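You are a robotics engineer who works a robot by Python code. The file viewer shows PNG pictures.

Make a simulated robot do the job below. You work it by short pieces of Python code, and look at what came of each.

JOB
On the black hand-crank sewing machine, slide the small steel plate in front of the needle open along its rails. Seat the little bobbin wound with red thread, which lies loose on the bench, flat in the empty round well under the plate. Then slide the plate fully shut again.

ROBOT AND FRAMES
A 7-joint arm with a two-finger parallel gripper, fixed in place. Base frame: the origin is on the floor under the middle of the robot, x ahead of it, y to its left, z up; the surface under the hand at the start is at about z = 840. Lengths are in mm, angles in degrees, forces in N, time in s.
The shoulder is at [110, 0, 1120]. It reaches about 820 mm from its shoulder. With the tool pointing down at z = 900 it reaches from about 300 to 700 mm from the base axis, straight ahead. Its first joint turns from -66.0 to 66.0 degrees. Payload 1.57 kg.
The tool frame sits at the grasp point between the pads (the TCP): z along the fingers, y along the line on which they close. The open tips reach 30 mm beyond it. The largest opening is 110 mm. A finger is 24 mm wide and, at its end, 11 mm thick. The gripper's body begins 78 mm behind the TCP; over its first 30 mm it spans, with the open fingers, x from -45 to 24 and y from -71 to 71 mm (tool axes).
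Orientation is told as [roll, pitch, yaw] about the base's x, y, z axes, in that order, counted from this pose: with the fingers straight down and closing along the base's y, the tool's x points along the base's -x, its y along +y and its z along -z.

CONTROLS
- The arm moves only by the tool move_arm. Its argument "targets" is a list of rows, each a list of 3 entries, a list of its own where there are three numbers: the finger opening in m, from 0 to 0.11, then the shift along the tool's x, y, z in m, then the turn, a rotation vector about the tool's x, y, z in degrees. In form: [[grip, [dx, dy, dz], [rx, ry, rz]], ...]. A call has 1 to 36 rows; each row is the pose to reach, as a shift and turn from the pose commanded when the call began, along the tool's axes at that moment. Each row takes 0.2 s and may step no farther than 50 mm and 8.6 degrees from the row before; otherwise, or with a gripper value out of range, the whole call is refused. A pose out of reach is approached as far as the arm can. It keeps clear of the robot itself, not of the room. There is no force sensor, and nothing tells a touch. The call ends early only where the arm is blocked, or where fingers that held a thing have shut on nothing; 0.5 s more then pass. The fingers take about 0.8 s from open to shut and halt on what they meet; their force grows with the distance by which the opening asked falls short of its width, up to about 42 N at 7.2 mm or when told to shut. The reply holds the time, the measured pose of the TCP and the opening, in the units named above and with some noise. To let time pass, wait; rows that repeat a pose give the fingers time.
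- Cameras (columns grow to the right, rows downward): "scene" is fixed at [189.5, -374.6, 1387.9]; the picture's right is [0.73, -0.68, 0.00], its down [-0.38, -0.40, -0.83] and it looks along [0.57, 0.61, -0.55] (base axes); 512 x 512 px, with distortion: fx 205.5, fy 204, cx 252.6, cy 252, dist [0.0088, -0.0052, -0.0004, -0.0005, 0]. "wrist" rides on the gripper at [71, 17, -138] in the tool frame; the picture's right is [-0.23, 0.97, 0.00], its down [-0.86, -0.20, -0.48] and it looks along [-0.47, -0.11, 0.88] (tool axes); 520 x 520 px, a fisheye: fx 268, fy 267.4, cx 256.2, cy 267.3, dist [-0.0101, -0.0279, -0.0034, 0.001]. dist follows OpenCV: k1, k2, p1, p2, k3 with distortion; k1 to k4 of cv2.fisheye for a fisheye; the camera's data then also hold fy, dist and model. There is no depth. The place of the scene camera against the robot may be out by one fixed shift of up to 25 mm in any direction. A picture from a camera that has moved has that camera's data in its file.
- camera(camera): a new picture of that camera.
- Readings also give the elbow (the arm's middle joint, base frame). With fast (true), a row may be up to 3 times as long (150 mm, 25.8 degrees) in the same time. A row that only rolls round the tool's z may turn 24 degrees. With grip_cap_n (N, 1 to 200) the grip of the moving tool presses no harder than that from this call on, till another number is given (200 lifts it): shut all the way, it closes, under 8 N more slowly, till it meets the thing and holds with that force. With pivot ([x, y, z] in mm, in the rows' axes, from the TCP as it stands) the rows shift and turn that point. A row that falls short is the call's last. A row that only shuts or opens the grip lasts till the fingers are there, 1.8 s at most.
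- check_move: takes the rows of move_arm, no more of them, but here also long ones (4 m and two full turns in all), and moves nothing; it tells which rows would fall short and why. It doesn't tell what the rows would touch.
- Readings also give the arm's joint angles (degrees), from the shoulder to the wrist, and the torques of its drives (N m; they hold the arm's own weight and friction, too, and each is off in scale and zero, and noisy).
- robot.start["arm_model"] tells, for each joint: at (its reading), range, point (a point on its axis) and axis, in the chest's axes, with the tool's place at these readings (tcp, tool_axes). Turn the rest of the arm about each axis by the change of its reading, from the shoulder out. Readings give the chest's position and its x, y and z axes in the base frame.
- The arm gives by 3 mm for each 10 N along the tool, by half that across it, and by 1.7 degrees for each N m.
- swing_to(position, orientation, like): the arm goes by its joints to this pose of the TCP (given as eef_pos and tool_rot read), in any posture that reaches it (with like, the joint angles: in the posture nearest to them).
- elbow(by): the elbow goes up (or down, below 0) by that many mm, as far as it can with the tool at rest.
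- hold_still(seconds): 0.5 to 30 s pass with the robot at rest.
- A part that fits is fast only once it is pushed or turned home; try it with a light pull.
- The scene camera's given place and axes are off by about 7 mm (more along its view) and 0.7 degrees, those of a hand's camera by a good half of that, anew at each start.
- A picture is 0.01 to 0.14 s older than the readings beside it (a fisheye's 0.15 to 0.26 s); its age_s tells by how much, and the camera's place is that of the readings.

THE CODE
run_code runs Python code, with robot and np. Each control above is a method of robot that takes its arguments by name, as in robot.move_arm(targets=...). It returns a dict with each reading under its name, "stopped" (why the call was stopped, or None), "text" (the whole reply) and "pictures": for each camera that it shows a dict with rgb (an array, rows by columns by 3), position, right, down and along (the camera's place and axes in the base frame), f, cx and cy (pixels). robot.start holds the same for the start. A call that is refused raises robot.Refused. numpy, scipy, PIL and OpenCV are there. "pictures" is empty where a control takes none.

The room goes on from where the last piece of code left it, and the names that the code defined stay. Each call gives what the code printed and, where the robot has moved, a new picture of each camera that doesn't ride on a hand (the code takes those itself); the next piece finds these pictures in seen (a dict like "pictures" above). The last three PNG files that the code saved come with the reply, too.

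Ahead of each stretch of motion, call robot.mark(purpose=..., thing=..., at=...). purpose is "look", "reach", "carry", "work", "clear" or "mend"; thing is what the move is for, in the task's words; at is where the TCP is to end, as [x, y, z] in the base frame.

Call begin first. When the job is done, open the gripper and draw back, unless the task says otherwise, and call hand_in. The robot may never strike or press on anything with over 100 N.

Request:
begin()

```text
The code runs in /workdir/runs/start0.
time_s: 0.0
eef_pos: [388.5, -274.1, 1114.5]
tool_rot: [0.0, 0.1, 0.0]
finger_gap: 110.3
joint angles: [37.5, 22.3, -0.4, 90.5, 0.2, 67.2, -38.0]
joint torques: [0.03, -6.56, -0.08, -4.49, -0.54, -0.13, -0.02]
elbow: [230.8, -92.7, 1422.8]
chest position: [109.6, 0.8, 1120.3]
chest axes: [[1.0, 0.0004, 0.0], [-0.0004, 1.0, 0.0], [0.0, 0.0, 1.0]]
at 0 s; pictures: scene
```

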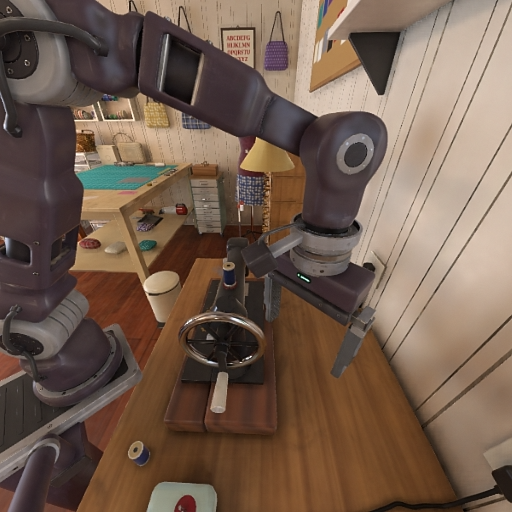

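```python
import numpy as np, cv2
from PIL import Image
print({k:v for k,v in robot.start.items() if k!='pictures'})
a=robot.camera(camera='scene'); b=robot.camera(camera='wrist')
print(a['text']);print(b['text'])
for k,v in {**a['pictures'],**b['pictures']}.items():
    print(k,{kk:vv for kk,vv in v.items() if kk!='rgb'})
    Image.fromarray(v['rgb']).resize((1040,1040),Image.LANCZOS).save(k+'.png')
S0=a['pictures']['scene'];W0=b['pictures']['wrist']
```

```text
{'stopped': None, 'text': 'time_s: 0.0\neef_pos: [388.5, -274.1, 1114.5]\ntool_rot: [0.0, 0.1, 0.0]\nfinger_gap: 110.3\njoint angles: [37.5, 22.3, -0.4, 90.5, 0.2, 67.2, -38.0]\njoint torques: [0.03, -6.56, -0.08, -4.49, -0.54, -0.13, -0.02]\nelbow: [230.8, -92.7, 1422.8]\nchest position: [109.6, 0.8, 1120.3]\nchest axes: [[1.0, 0.0004, 0.0], [-0.0004, 1.0, 0.0], [0.0, 0.0, 1.0]]', 'time_s': 0.0, 'eef_pos': [388.5, -274.1, 1114.5], 'tool_rot': [0.0, 0.1, 0.0], 'finger_gap': 110.3, 'joint angles': [37.5, 22.3, -0.4, 90.5, 0.2, 67.2, -38.0], 'joint torques': [0.03, -6.56, -0.08, -4.49, -0.54, -0.13, -0.02], 'elbow': [230.8, -92.7, 1422.8], 'chest position': [109.6, 0.8, 1120.3], 'chest axes': [[1.0, 0.0004, 0.0], [-0.0004, 1.0, 0.0], [0.0, 0.0, 1.0]], 'arm_model': {'at': [37.51, 22.3, -0.39, 90.46, 0.16, 67.24, -37.96], 'range': [[-64.0, 64.0], [-84.0, 118.0], [-147.0, 147.0], [2.0, 147.0], [-164.0, 164.0], [-115.0, 115.0], [-172.0, 172.0]], 'point': [[0.0, 0.0, -114.0], [0.0, 0.0, 0.0], [30.4, -23.3, 93.4], [120.9, -93.0, 301.0], [185.9, -143.6, 295.7], [277.8, -274.1, 231.6], [277.8, -274.1, 167.6]], 'axis': [[0.0, 0.0, -1.0], [0.609, 0.7932, 0.0], [0.301, -0.2311, 0.9252], [0.6139, 0.7894, -0.0026], [0.7273, -0.5669, -0.3869], [0.6147, 0.7887, -0.0001], [0.0, -0.0001, -1.0]], 'slides': [False, False, False, False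, False, False, False], 'tcp': [277.8, -274.1, -5.4], 'tool_axes': [[-1.0, -0.0004, 0.0], [-0.0004, 1.0, -0.0001], [0.0, -0.0001, -1.0]]}}
taken
taken
scene {'position': array([ 189.5, -374.6, 1387.9]), 'right': array([ 0.7326, -0.6806,  0.    ]), 'down': array([-0.3755, -0.4042, -0.834 ]), 'along': array([ 0.5677,  0.611 , -0.5518]), 'f': 205.5, 'cx': 252.6, 'cy': 252.0, 'fy': 204.0, 'dist': array([ 0.0088, -0.0052, -0.0004, -0.0005,  0.    ]), 'model': 'radial', 'age_s': 0.035}
wrist {'position': array([ 316. , -256.9, 1253.8]), 'right': array([2.260e-01, 9.741e-01, 2.000e-04]), 'down': array([ 0.856 , -0.1987,  0.4773]), 'along': array([ 0.465 , -0.1077, -0.8788]), 'f': 268.0, 'cx': 256.2, 'cy': 267.3, 'fy': 267.4, 'dist': array([-0.0101, -0.0279, -0.0034,  0.001 ]), 'model': 'fisheye', 'age_s': 0.226}
at 0 s; pictures: scene.png, wrist.png
```

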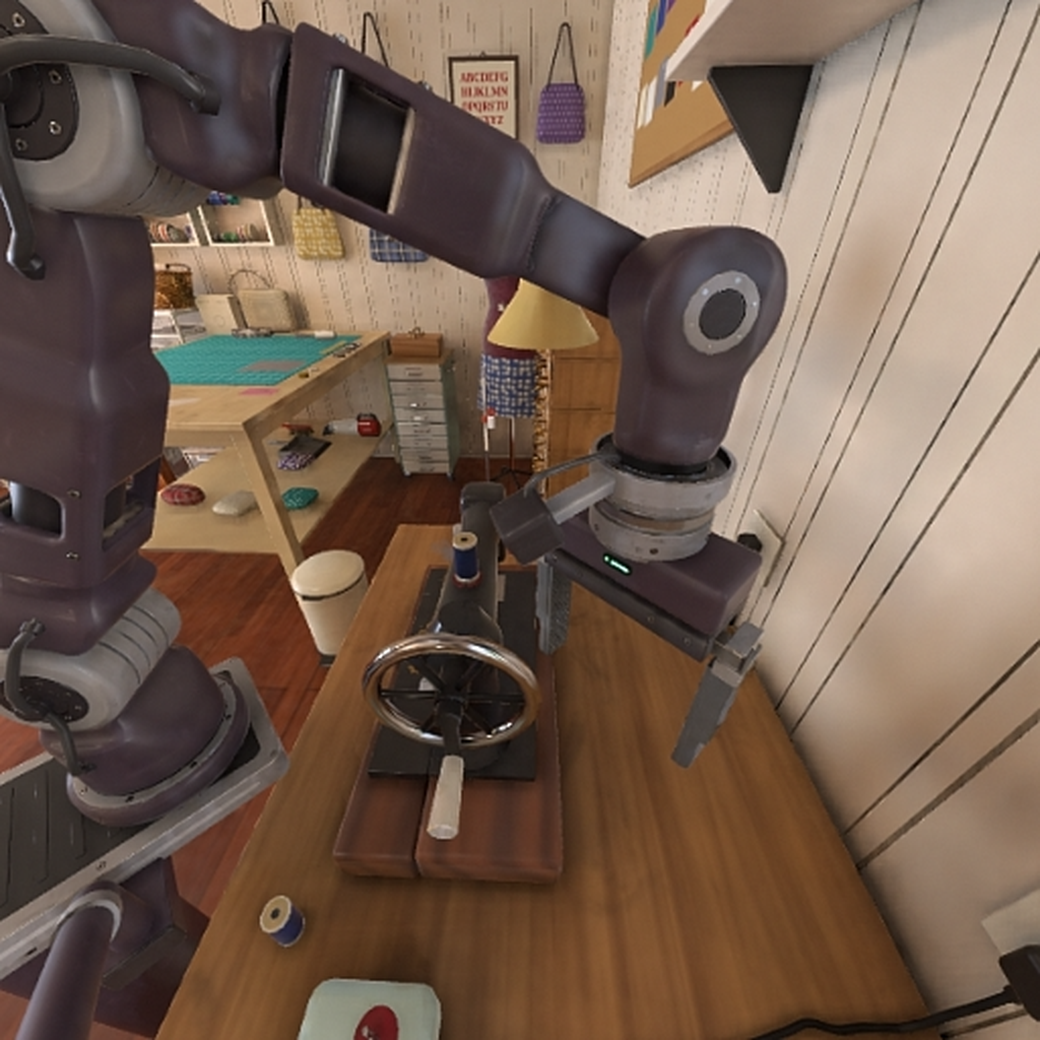

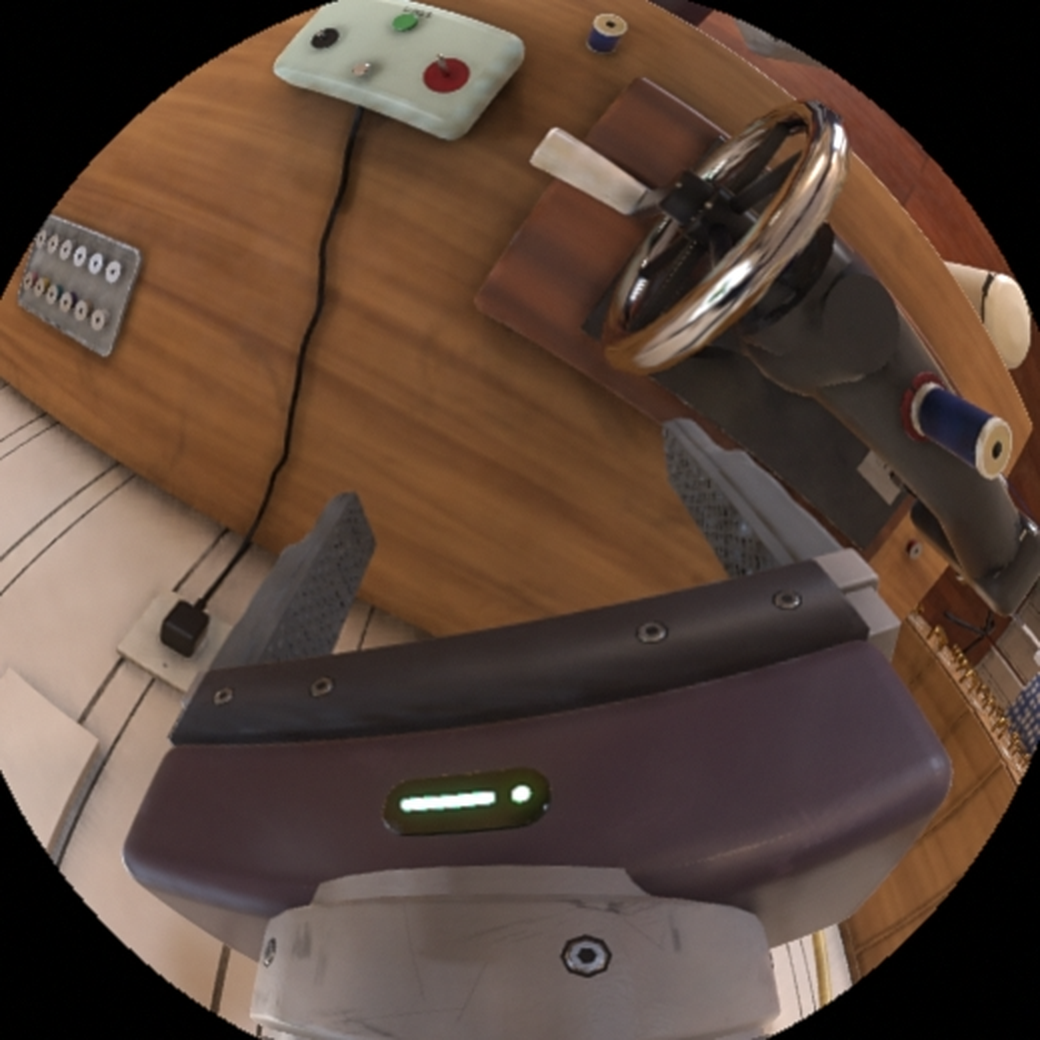

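```python
from scipy.spatial.transform import Rotation as Rot
np.set_printoptions(precision=2,suppress=True,linewidth=160)
def KD(P): return np.array([[P['f'],0,P['cx']],[0,P['fy'],P['cy']],[0,0,1.]]),np.array(P['dist'],float)
def ray(P,u,v):
    K,D=KD(P); p=np.array([[[u,v]]],float)
    if P['model']=='fisheye': q=cv2.fisheye.undistortPoints(p,K,D)[0,0]
    else: q=cv2.undistortPoints(p,K,D)[0,0]
    d=q[0]*P['right']+q[1]*P['down']+P['along']; return d/np.linalg.norm(d)
def onz(P,u,v,z):
    d=ray(P,u,v); return P['position']+d*(z-P['position'][2])/d[2]
def proj(P,X):
    X=np.atleast_2d(np.array(X,float))-P['position']
    c=np.stack([X@P['right'],X@P['down'],X@P['along']],1)
    K,D=KD(P)
    if P['model']=='fisheye':
        r=np.hypot(c[:,0],c[:,1])+1e-12; th=np.arctan2(r,c[:,2])
        td=th*(1+D[0]*th**2+D[1]*th**4+D[2]*th**6+D[3]*th**8)
        return np.stack([K[0,0]*td*c[:,0]/r+K[0,2],K[1,1]*td*c[:,1]/r+K[1,2]],1)
    return cv2.projectPoints(c,np.zeros(3),np.zeros(3),K,D)[0][:,0]
def tri(obs):
    A=np.zeros((3,3));b=np.zeros(3);L=[]
    for P,u,v in obs:
        d=ray(P,u,v);M=np.eye(3)-np.outer(d,d);A+=M;b+=M@P['position'];L.append((M,P['position']))
    X=np.linalg.solve(A,b); return X,[float(np.linalg.norm(M@(X-p))) for M,p in L]
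def crop(P,u0,v0,u1,v1,name,s=None,grid=10):
    im=P['rgb'][v0:v1,u0:u1]; s=s or max(1,1000//max(u1-u0,v1-v0))
    im=cv2.resize(im,None,fx=s,fy=s,interpolation=cv2.INTER_CUBIC).copy()
    if grid:
        for u in range((u0//grid+1)*grid,u1,grid):
            x=int((u-u0+.5)*s);cv2.line(im,(x,0),(x,8),(255,255,0),1);cv2.putText(im,str(u),(x-12,20),0,.38,(255,255,0),1)
        for v in range((v0//grid+1)*grid,v1,grid):
            y=int((v-v0+.5)*s);cv2.line(im,(0,y),(8,y),(255,255,0),1);cv2.putText(im,str(v),(10,y+4),0,.38,(255,255,0),1)
    Image.fromarray(im).save(name); print(name,'scale',s,'origin',u0,v0)
crop(S0,190,225,300,335,'a.png'); crop(W0,410,200,520,310,'b.png')
print('spool top',tri([(S0,231.5,270),(W0,498,224)]))
print('blue spool',tri([(S0,137.5,456.5),(W0,305,11.5)]))
print('base corner',tri([(S0,280,437),(W0,238,149)]))
print('bobbin',onz(W0,456,274,850))
print('plate',onz(W0,440,237,910))
for p in [(199,262),(80,512),(400,372),(470,512)]: print(p,onz(S0,*p,840))
```

```text
a.png scale 9 origin 190 225
b.png scale 9 origin 410 200
spool top (array([ 380.28, -108.14, 1133.85]), [3.7958061340540286, 3.795806134054066])
blue spool (array([  98.6, -128.4,  818.7]), [5.230532026986404, 5.23053202698642])
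base corner (array([ 337.73, -297.8 ,  776.45]), [6.1134928801354285, 6.113492880135449])
bobbin [646.12 120.53 850.  ]
plate [511.    10.74 910.  ]
(199, 262) [520.82 335.88 840.  ]
(80, 512) [   9.05 -149.74  840.  ]
(400, 372) [ 648.11 -434.33  840.  ]
(470, 512) [ 480.94 -592.23  840.  ]
at 0 s; pictures: a.png, b.png
```

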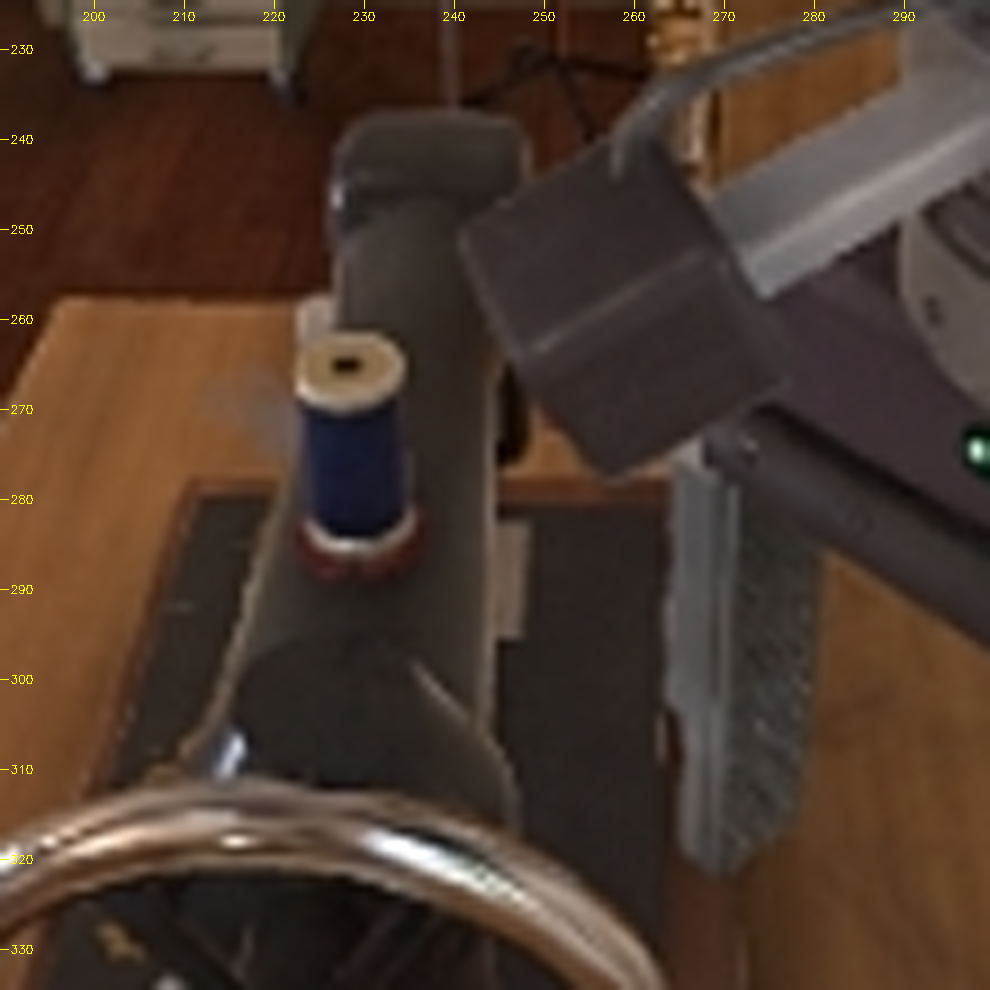

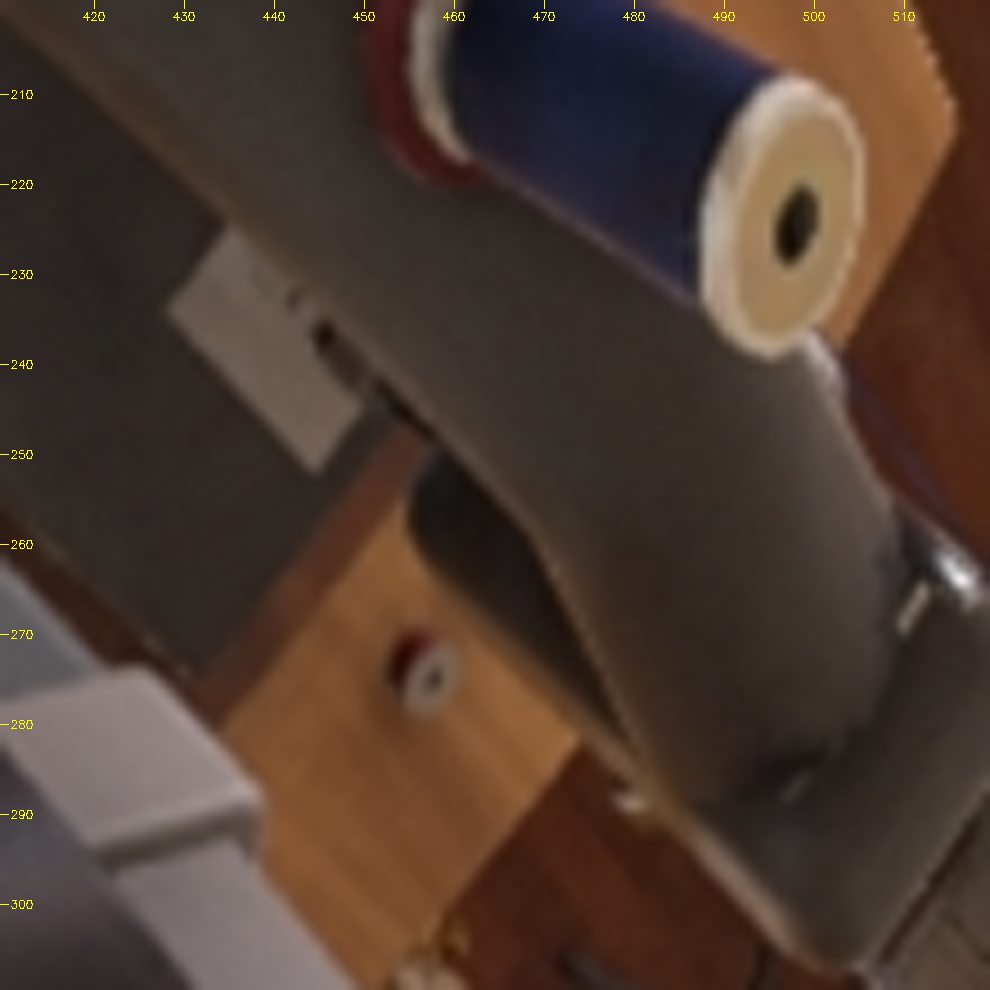

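```python
print('spool top',tri([(S0,228,265),(W0,498,224.5)]))
print('np c1',tri([(S0,247.5,295.5),(W0,428,234)]))
print('np c2',tri([(S0,248,282.5),(W0,444.5,252)]))
print('bench corner',tri([(S0,196,257.5),(W0,516,213)]),onz(S0,196,257.5,840),onz(W0,516,213,840))
for z in (1080,1100,1120,1140): print(z,onz(S0,228,238,z),onz(S0,247,238,z),onz(W0,503,307,z))
crop(S0,150,290,300,440,'a.png'); crop(W0,220,20,440,240,'b.png',grid=20)
```

```text
spool top (array([ 402.02,  -63.75, 1104.53]), [1.1082090804536087, 1.1082090804535636])
np c1 (array([521.33,   9.05, 872.12]), [0.622066998591647, 0.6220669985917733])
np c2 (array([568.41,  58.  , 870.15]), [0.34635323815533, 0.3463532381553762])
bench corner (array([549.74, 422.79, 805.36]), [0.8927575473072131, 0.8927575473072336]) [529.15 376.58 840.  ] [530.93 369.   840.  ]
1080 [ 504.38   73.73 1080.  ] [ 546.54   34.59 1080.  ] [ 539.21   24.15 1080.  ]
1100 [ 483.92   44.61 1100.  ] [ 523.35    8.01 1100.  ] [ 513.52   -8.19 1100.  ]
1120 [ 463.47   15.49 1120.  ] [ 500.16  -18.57 1120.  ] [ 487.84  -40.53 1120.  ]
1140 [ 443.02  -13.64 1140.  ] [ 476.96  -45.15 1140.  ] [ 462.15  -72.87 1140.  ]
a.png scale 6 origin 150 290
b.png scale 4 origin 220 20
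at 0 s; pictures: a.png, b.png
```

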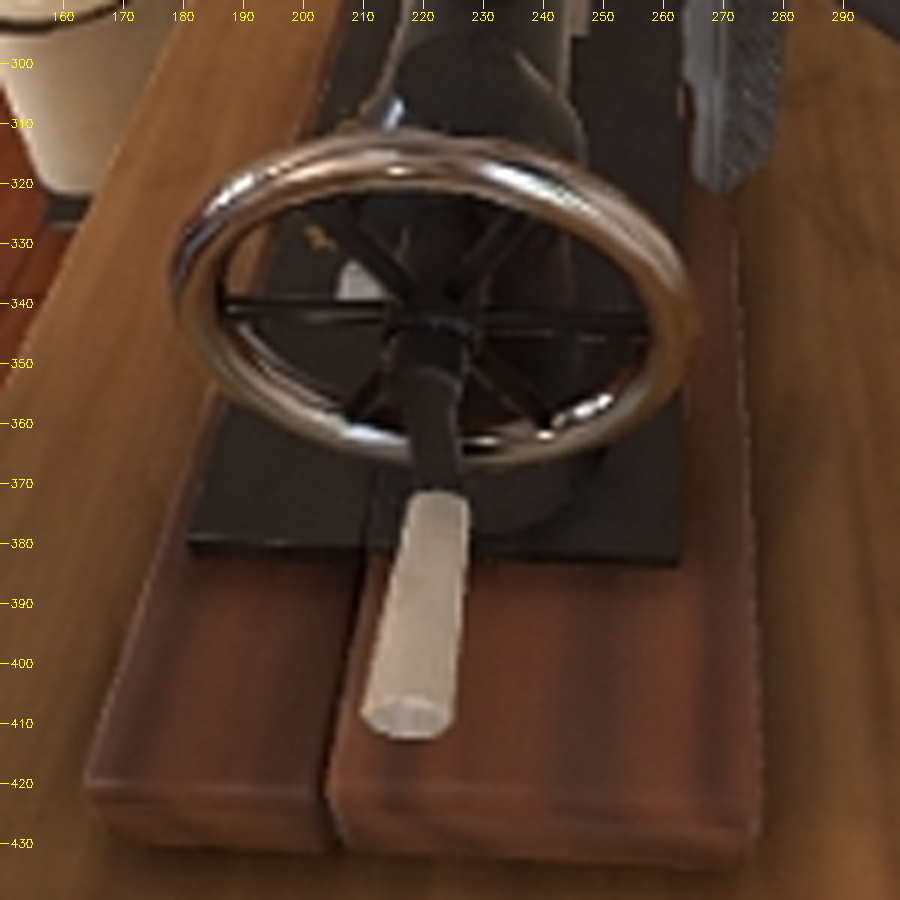

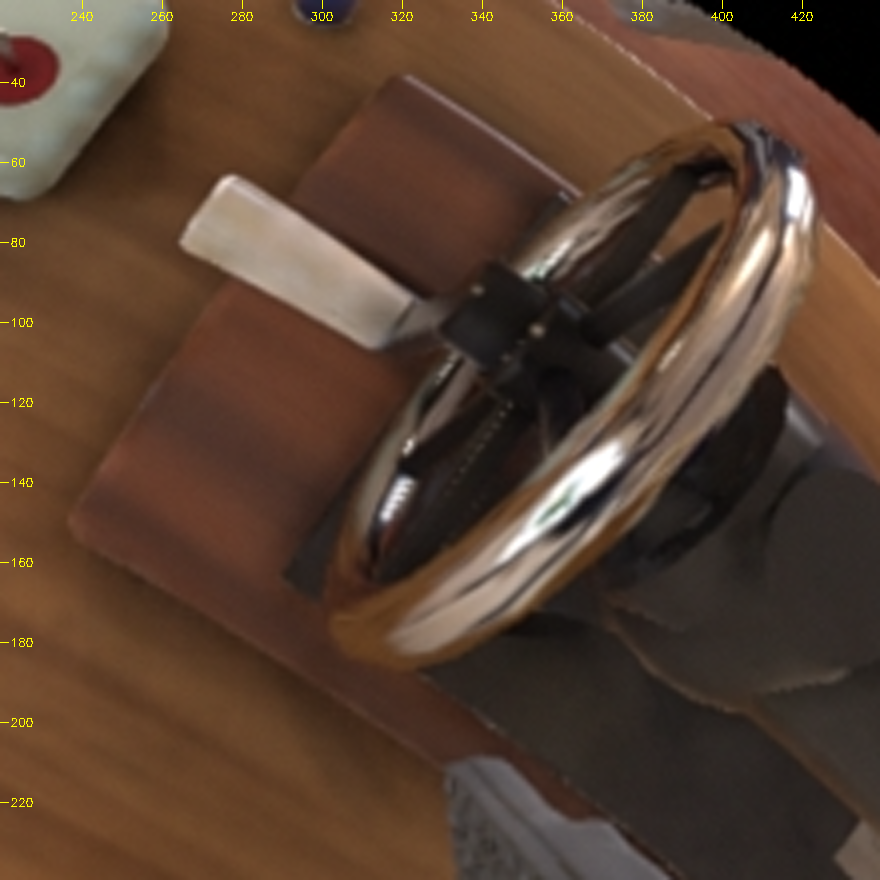

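```python
from scipy.interpolate import PchipInterpolator
from scipy.spatial.transform import Slerp
R0=np.diag([-1.,1,-1])
def Rrpy(r,p,y): return Rot.from_euler('xyz',[r,p,y],degrees=True).as_matrix()@R0
cmd={'p':np.array([388.0,-274.0,1114.5]),'R':Rrpy(0,0,0),'g':110.}
def rows_for(poses):
    out=[]
    for p,R,g in poses:
        d=cmd['R'].T@(np.array(p)-cmd['p'])/1000
        rv=Rot.from_matrix(cmd['R'].T@R).as_rotvec(degrees=True)
        out.append([float(np.clip(g/1000,0,0.11)),[float(x) for x in d],[float(x) for x in rv]])
    return out
def path(wps,step=35,astep=6,ease=True,n=None):
    P=[cmd['p']]+[np.array(w[0],float) for w in wps]
    Rs=[cmd['R']]+[w[1] for w in wps]; G=[cmd['g']]+[w[2] for w in wps]
    t=[0]
    for i in range(1,len(P)):
        a=np.degrees(Rot.from_matrix(Rs[i-1].T@Rs[i]).magnitude())
        t.append(t[-1]+max(np.linalg.norm(P[i]-P[i-1])/step,a/astep,1e-3))
    t=np.array(t); f=PchipInterpolator(t,np.array(P)); sl=Slerp(t,Rot.from_matrix(np.array(Rs)))
    n=n or int(np.ceil(t[-1]*(1.25 if ease else 1)))
    s=np.arange(1,n+1)/n
    if ease and n>2: s=0.5*s+0.5*(3*s**2-2*s**3)
    ts=np.clip(s*t[-1],0,t[-1])
    return [(f(x),sl(x).as_matrix(),float(np.interp(x,t,G))) for x in ts]
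log=[]
def run(poses,**kw):
    r=robot.move_arm(targets=rows_for(poses),**kw)
    cmd['p'],cmd['R'],cmd['g']=np.array(poses[-1][0],float),poses[-1][1],poses[-1][2]
    log.append((dict(cmd),r))
    print('cmd',cmd['p'],'stopped',r['stopped']);print('\n'.join(l for l in r['text'].split('\n') if not l.startswith('chest')))
    return r
def wrist(): return robot.camera(camera='wrist')['pictures']['wrist']
def scene(): return robot.camera(camera='scene')['pictures']['scene']
def full(P,name): Image.fromarray(P['rgb']).resize((1040,1040),Image.LANCZOS).save(name)
ps=path([((392,-225,1178),Rrpy(0,0,-6),100),((405,-70,1190),Rrpy(0,0,-22),85),((415,85,1170),Rrpy(0,0,-38),70),((422,150,1040),Rrpy(0,0,-44),60)],step=36)
for p in ps: print(p[0],p[2])
print(robot.check_move(targets=rows_for(ps))['text'])
```

```text
[ 388.67 -265.72 1131.61] 107.96680947988494
[ 389.6  -254.2  1151.91] 105.43509628416476
[ 390.85 -238.98 1170.41] 102.46351013938123
[ 392.45 -219.57 1179.07] 99.31332484041928
[ 394.64 -194.07 1182.97] 96.47536655268036
[ 397.39 -162.65 1186.2 ] 93.43361870704527
[ 400.44 -127.2  1188.54] 90.23336787193543
[ 403.45  -90.38 1189.8 ] 86.91990061577215
[ 406.09  -54.43 1189.77] 83.54408603111537
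[ 408.53  -15.7  1187.58] 80.15304815830234
[ 410.82   22.94 1183.37] 76.78456707843483
[ 412.93   57.1  1177.57] 73.48375637740396
[ 414.83   83.06 1170.69] 70.2957296411008
[ 416.53  101.99 1158.47] 68.03811400195046
[ 418.04  118.06 1137.27] 66.00970402561933
[ 419.34  130.81 1111.5 ] 64.15931939295558
[ 420.44  140.14 1084.93] 62.51932834826233
[ 421.32  146.34 1060.42] 61.122099135842745
[ 422.  150. 1040.] 60.0
every row is in reach
at 0 s; pictures: scene
```

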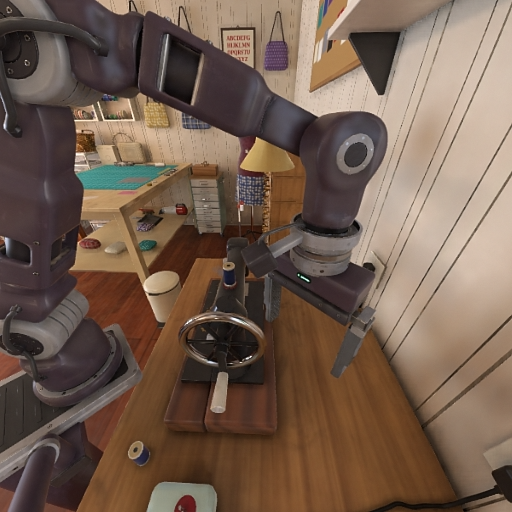

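```python
robot.mark(purpose='reach',thing='small steel slide plate',at=[422,150,1040])
r=run(ps)
W1=wrist(); full(W1,'wrist.png')
```

```text
cmd [ 422.  150. 1040.] stopped None
time_s: 4.5
eef_pos: [421.2, 149.3, 1040.8]
tool_rot: [-0.1, -0.1, -44.0]
finger_gap: 59.0
joint angles: [-19.4, 20.9, 18.0, 113.7, -8.9, 46.9, 86.3]
joint torques: [0.26, -6.32, 0.36, -3.4, -0.36, -0.14, -0.04]
elbow: [243.1, 55.2, 1424.6]
joints allow a turn about the tool's z of: [120.0, -320.0]
at 5 s; pictures: scene, wrist.png
```

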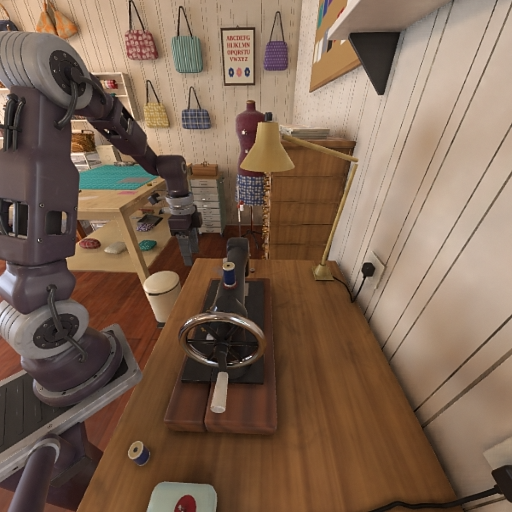

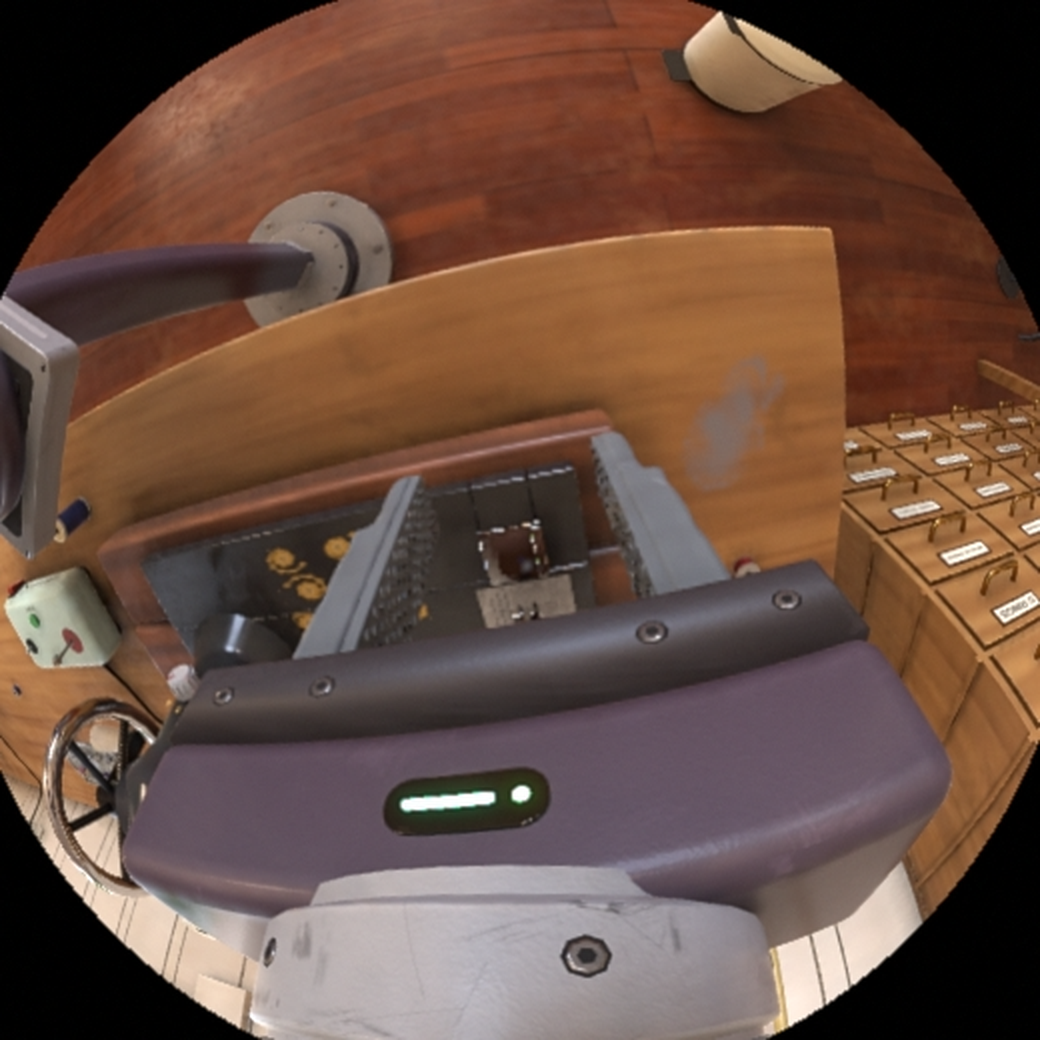

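```python
def wavg(n=6,cam='wrist'):
    Ps=[robot.camera(camera=cam)['pictures'][cam] for _ in range(n)]
    P=dict(Ps[0]); P['rgb']=np.clip(np.mean([p['rgb'].astype(float) for p in Ps],0)+.5,0,255).astype(np.uint8)
    for k in('position','right','down','along'):
        P[k]=np.mean([p[k] for p in Ps],0)
    print('pos sd',np.std([p['position'] for p in Ps],0))
    return P
def gam(P,g=0.6):
    Q=dict(P);Q['rgb']=(255*(P['rgb']/255.)**g).astype(np.uint8);return Q
W1=wavg(); S1=wavg(cam='scene')
crop(gam(W1),215,215,320,320,'a.png'); crop(gam(S1),170,215,290,335,'b.png')
```

```text
pos sd [0. 0. 0.]
pos sd [0. 0. 0.]
a.png scale 9 origin 215 215
b.png scale 8 origin 170 215
at 5 s; pictures: a.png, b.png
```

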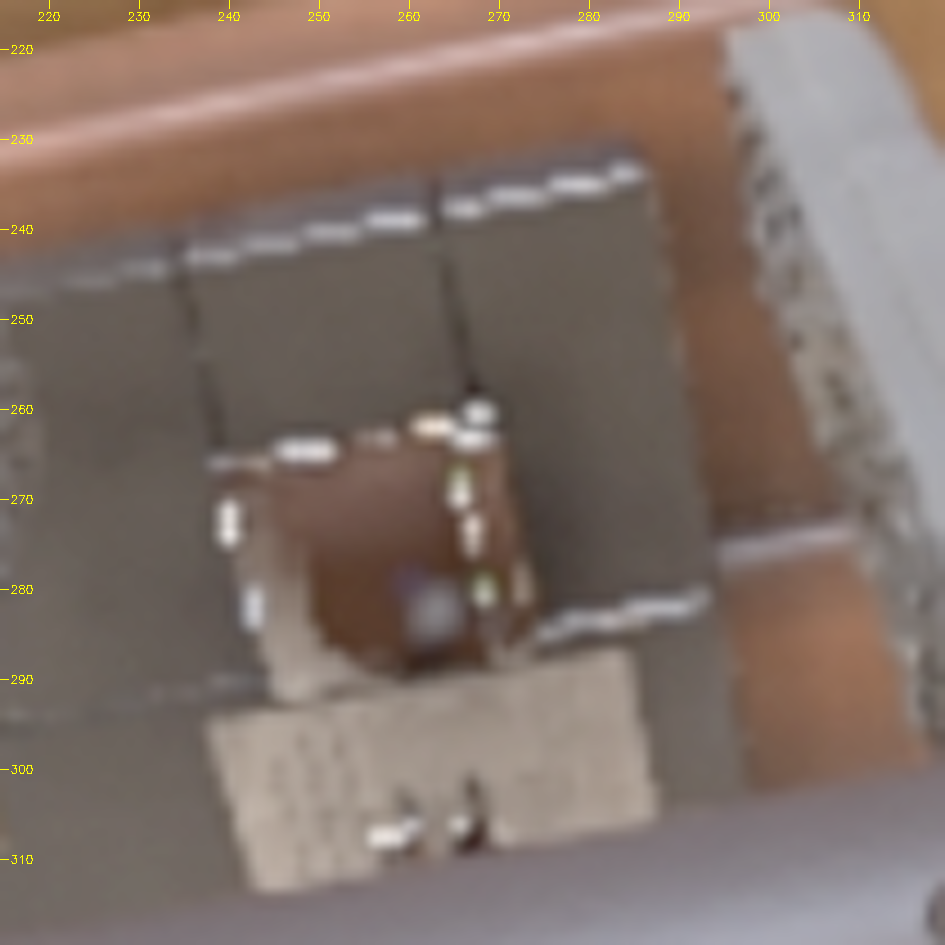

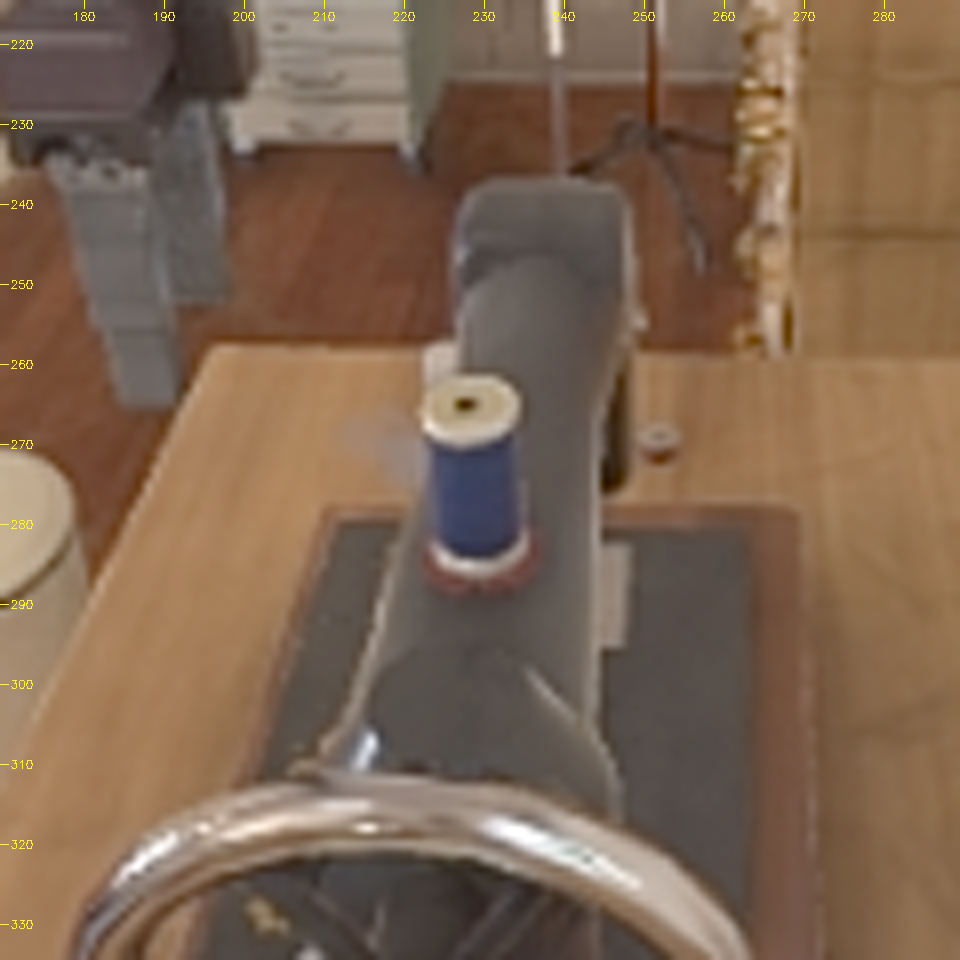

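```python
print('bobbin',tri([(S1,251.7,268.7),(W0,457.7,275),(W1,374,285)]))
print('bed corner',tri([(S1,211.8,279.5),(W1,286.5,233.3)]))
for n,p in dict(pl_fl=(238,266),pl_fr=(269.5,262),pl_br=(274.5,287),pl_bl=(245,292.5),np_l=(237.5,294.5),np_r=(284.5,286.5),ch_l=(234.5,243.5),ch_r=(263,238.5),bedc=(286.5,233.3),bedf=(216,247),toe1=(259.5,303),toe2=(267,302)).items():
    print(n,onz(W1,*p,871))
print('far bed corner',tri([(S1,181,379),(W1,71,279)]))
def ortho(P,c,z,yaw,half=60,s=8,name=None,grid=10):
    e1=np.array([-np.sin(np.radians(yaw)),np.cos(np.radians(yaw)),0]);e2=np.array([-e1[1],e1[0],0])
    n=int(2*half*s);a=(np.arange(n)+.5)/s-half
    A,B=np.meshgrid(a,-a)
    X=np.array([c[0],c[1],z])+A.reshape(-1,1)*e1+B.reshape(-1,1)*e2
    uv=proj(P,X).reshape(n,n,2).astype(np.float32)
    im=cv2.remap(P['rgb'],uv[...,0],uv[...,1],cv2.INTER_CUBIC)
    for k in range(-int(half//grid)*grid,int(half)+1,grid):
        x=int((k+half)*s);cv2.line(im,(x,0),(x,8),(255,255,0),1);cv2.putText(im,str(k),(x-10,20),0,.4,(255,255,0),1)
        y=int((half-k)*s);cv2.line(im,(0,y),(8,y),(255,255,0),1);cv2.putText(im,str(k),(10,y+4),0,.4,(255,255,0),1)
        for j in range(-int(half//grid)*grid,int(half)+1,grid):
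            cv2.circle(im,(x,int((half-j)*s)),1,(0,255,255),-1)
    if name: Image.fromarray(im).save(name)
    return im
ortho(gam(W1),(500,75),871,-44,half=80,s=6,name='a.png')
```

```text
bobbin (array([654.83, 131.81, 846.08]), [0.844783558618157, 0.9876494901849151, 0.15342121332258274])
bed corner (array([467.55, 136.91, 896.95]), [2.9576756921209504, 2.957675692121157])
pl_fl [452.29  56.89 871.  ]
pl_fr [483.64  84.35 871.  ]
pl_br [511.35  56.02 871.  ]
pl_bl [482.14  26.12 871.  ]
np_l [475.13  17.44 871.  ]
np_r [522.5   64.17 871.  ]
ch_l [431.83  82.16 871.  ]
ch_r [458.19 107.36 871.  ]
bedc [478.7  129.26 871.  ]
bedf [414.33  65.17 871.  ]
toe1 [509.06  21.93 871.  ]
toe2 [517.06  29.23 871.  ]
far bed corner (array([231.66, -98.2 , 888.21]), [5.184311585271755, 5.184311585271769])
at 5 s; pictures: a.png
```

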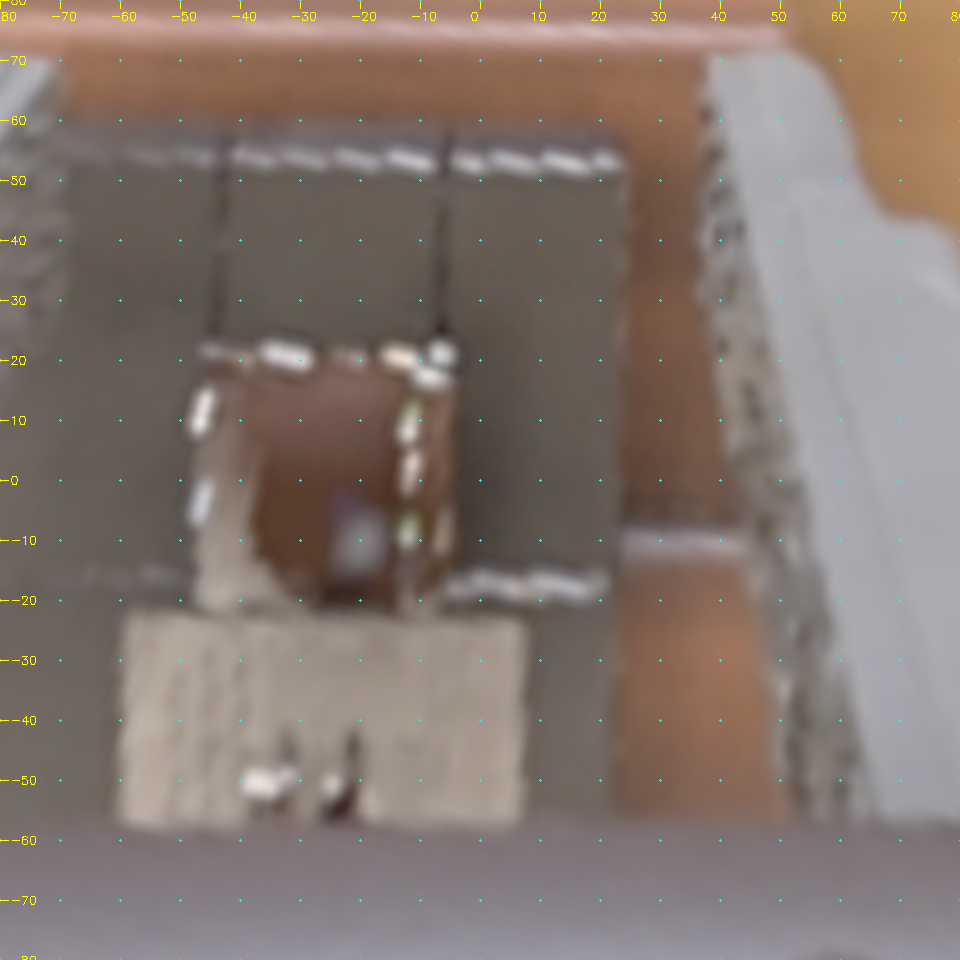

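```python
def Rt(tilt,yaw=-44.5): return Rrpy(0,-tilt,yaw)
print(Rt(25))
ps=path([((444,96,968),Rt(25),56)],step=25,astep=6)
print(robot.check_move(targets=rows_for(ps))['text'])
e1=np.array([np.sin(np.radians(44.5)),np.cos(np.radians(44.5)),0]);e2=np.array([-e1[1],e1[0],0]);ez=np.array([0,0,1.])
M=np.array([e1,e2,ez])
for z in (980,1000,1020,1040,1060): print(z,M@onz(S1,222.5,260,z),M@onz(S1,226.3,246,z+40))
print(M@np.array([444,96,968]),M@(np.array([444,96,968])+Rt(25)@np.array([-45,0,-78])),M@(np.array([444,96,968])+Rt(25)@np.array([0,0,30])))
```

```text
[[-0.65  0.7   0.3 ]
 [ 0.64  0.71 -0.3 ]
 [-0.42  0.   -0.91]]
every row is in reach
980 [ 429.31 -279.83  980.  ] [ 455.96 -292.02 1020.  ]
1000 [ 401.66 -285.61 1000.  ] [ 423.86 -297.76 1040.  ]
1020 [ 374.01 -291.39 1020.  ] [ 391.76 -303.5  1060.  ]
1040 [ 346.36 -297.16 1040.  ] [ 359.65 -309.24 1080.  ]
1060 [ 318.72 -302.94 1060.  ] [ 327.55 -314.99 1100.  ]
[ 379.68 -249.4   968.  ] [ 379.68 -257.22 1057.71] [ 379.68 -262.07  940.81]
at 5 s; pictures: scene
```

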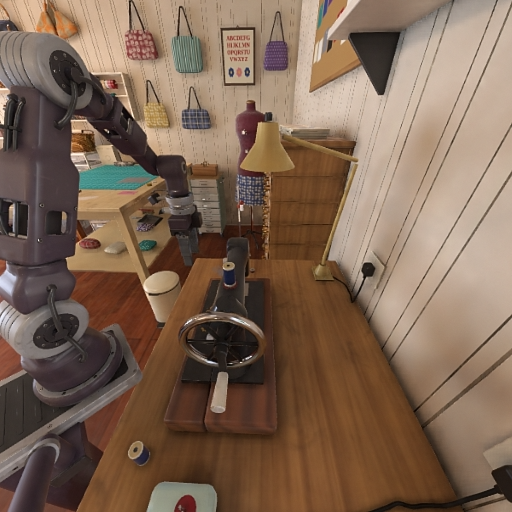

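```python
robot.mark(purpose='reach',thing='small steel slide plate',at=[444,96,968])
r=run(ps)
W2=wavg(); full(W2,'wrist.png'); crop(gam(W2,.7),170,160,350,330,'a.png')
```

```text
cmd [444.  96. 968.] stopped None
time_s: 6.2
eef_pos: [443.2, 94.7, 967.5]
tool_rot: [-0.1, -25.0, -44.5]
finger_gap: 56.0
joint angles: [-52.1, 30.7, -19.8, 137.1, -58.5, 17.3, 136.6]
joint torques: [-0.49, -5.51, -0.83, -2.37, 0.01, 0.37, 0.02]
elbow: [237.0, 146.3, 1395.1]
joints allow a turn about the tool's z of: [60.0, -320.0]
pos sd [0. 0. 0.]
a.png scale 5 origin 170 160
at 6 s; pictures: scene, wrist.png, a.png
```

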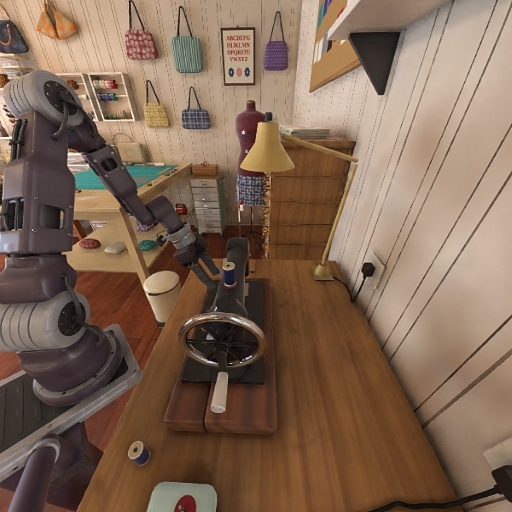

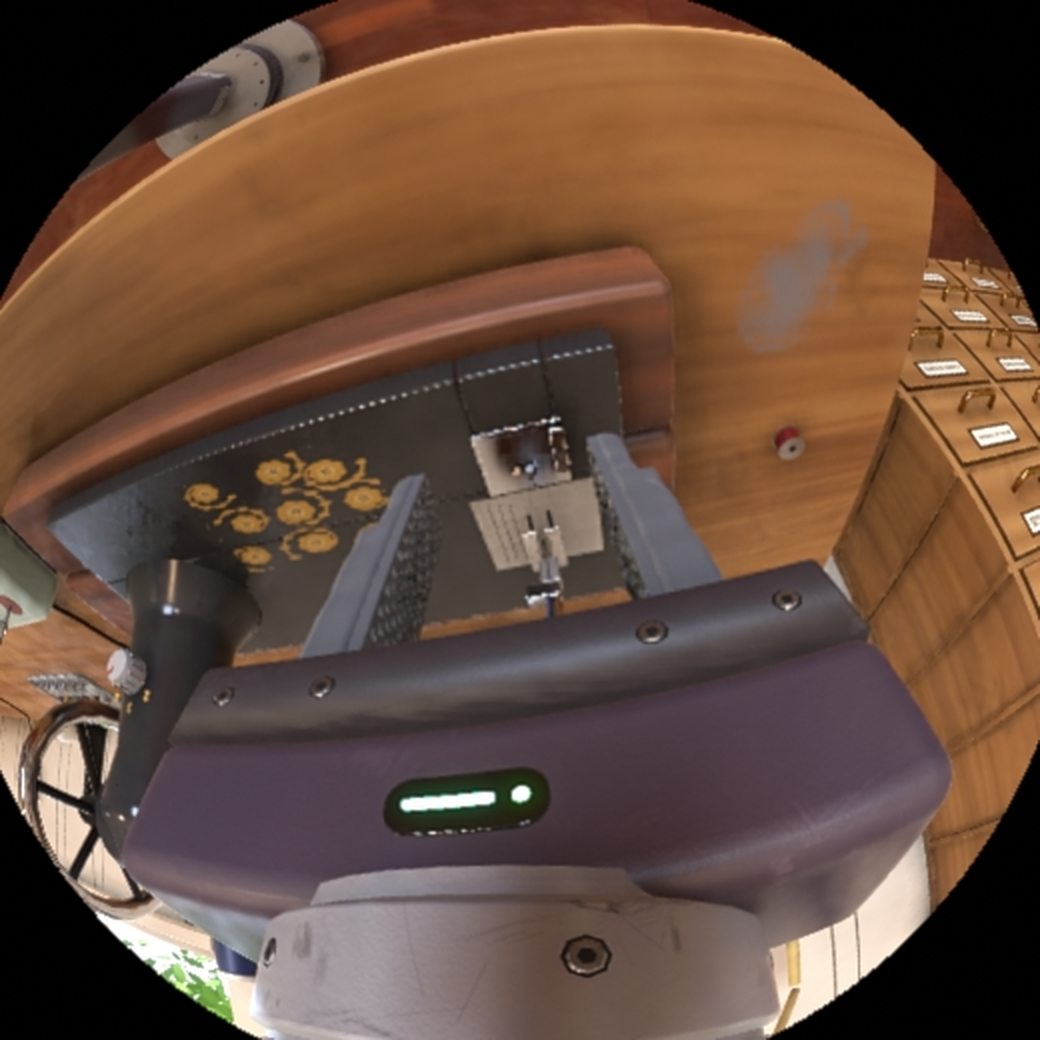

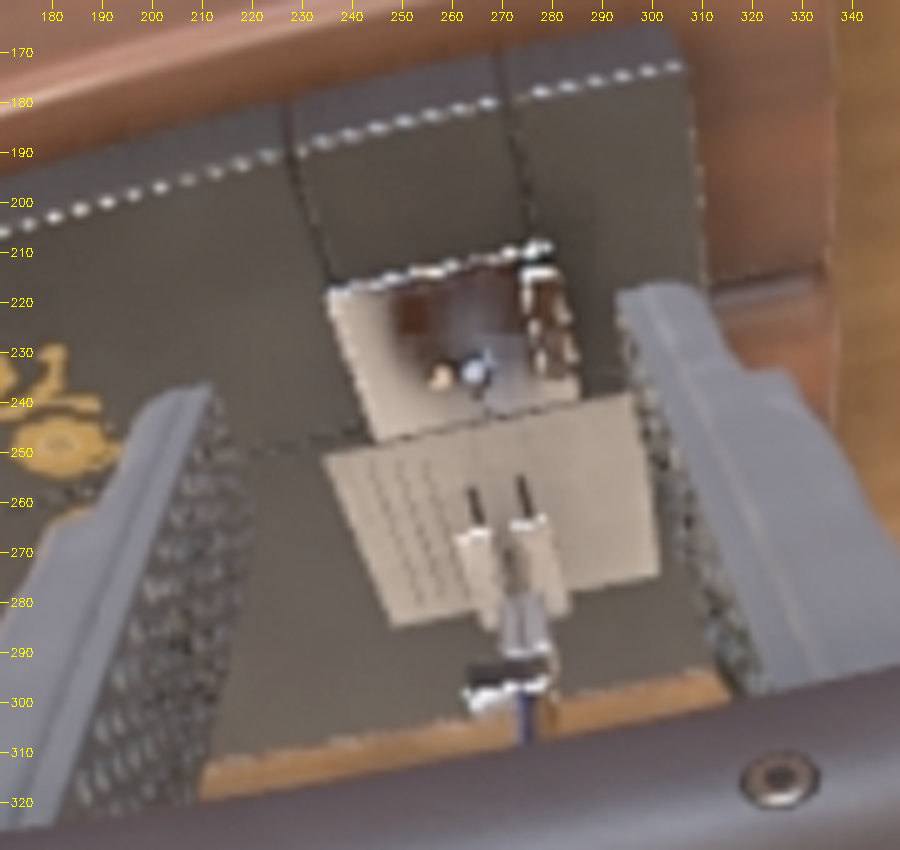

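```python
crop(gam(W2,.8),225,195,315,285,'a.png',grid=5)
crop(gam(W1,.8),230,250,300,320,'b.png',grid=5)
crop(gam(W2,.8),375,200,420,245,'c.png',grid=5)
for n,a,b in [('np_l',(237.5,294.5),(234.2,250.8)),('np_r',(284.5,286.5),(296.5,238)),('ch_l',(234.5,243.5),(228,190.3)),('ch_r',(263,238.5),(271.2,179.5)),('bedc',(286.5,233.3),(306.7,172.5)),('pl_fl',(238,266),(234.7,218)),('pl_bl',(245,292.5),(244.7,248))]:
    X,e=tri([(W1,*a),(W2,*b)]);print(n,X,M@X,e)
X,e=tri([(S1,251.7,268.7),(W0,457.7,275),(W1,374,285),(W2,395.5,224)]);print(X,M@X,e)
X,e=tri([(S1,247.7,295.3),(W0,428,234),(W2,248,285.3)]);print(X,M@X,e)
X,e=tri([(S1,248,282.5),(W0,444.5,252),(W2,301.6,274.5)]);print(X,M@X,e)
```

```text
a.png scale 11 origin 225 195
b.png scale 14 origin 230 250
c.png scale 22 origin 375 200
np_l [463.81  39.62 907.17] [ 353.34 -303.04  907.17] [0.6357245524321433, 0.6357245524321943]
np_r [506.71  78.53 904.22] [ 411.17 -306.37  904.22] [1.5686905740129349, 1.568690574013022]
ch_l [424.83  98.35 911.29] [ 367.92 -234.07  911.29] [0.7828215427254445, 0.7828215427254691]
ch_r [449.68 117.59 904.  ] [ 399.05 -238.31  904.  ] [0.9173438604319046, 0.9173438604318261]
bedc [468.06 136.76 904.03] [ 425.62 -237.99  904.03] [1.2611463879378348, 1.26114638793784]
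pl_fl [443.44  75.32 908.66] [ 364.54 -263.49  908.66] [0.45273111476702743, 0.4527311147670102]
pl_bl [469.91  47.57 907.62] [ 363.29 -301.82  907.62] [0.5849465960227265, 0.5849465960228006]
[652.67 129.27 849.5 ] [ 549.67 -374.91  849.5 ] [0.20413593481641965, 1.5899611151413253, 3.247256038541521, 3.281451795646853]
[506.93 -10.43 900.25] [ 347.87 -368.88  900.25] [2.454350081215694, 0.9668645907895842, 2.934722766151935]
[548.57  33.31 901.01] [ 408.25 -367.92  901.01] [2.227713758145784, 0.8285807755391348, 2.7343183341618005]
at 6 s; pictures: a.png, b.png, c.png
```

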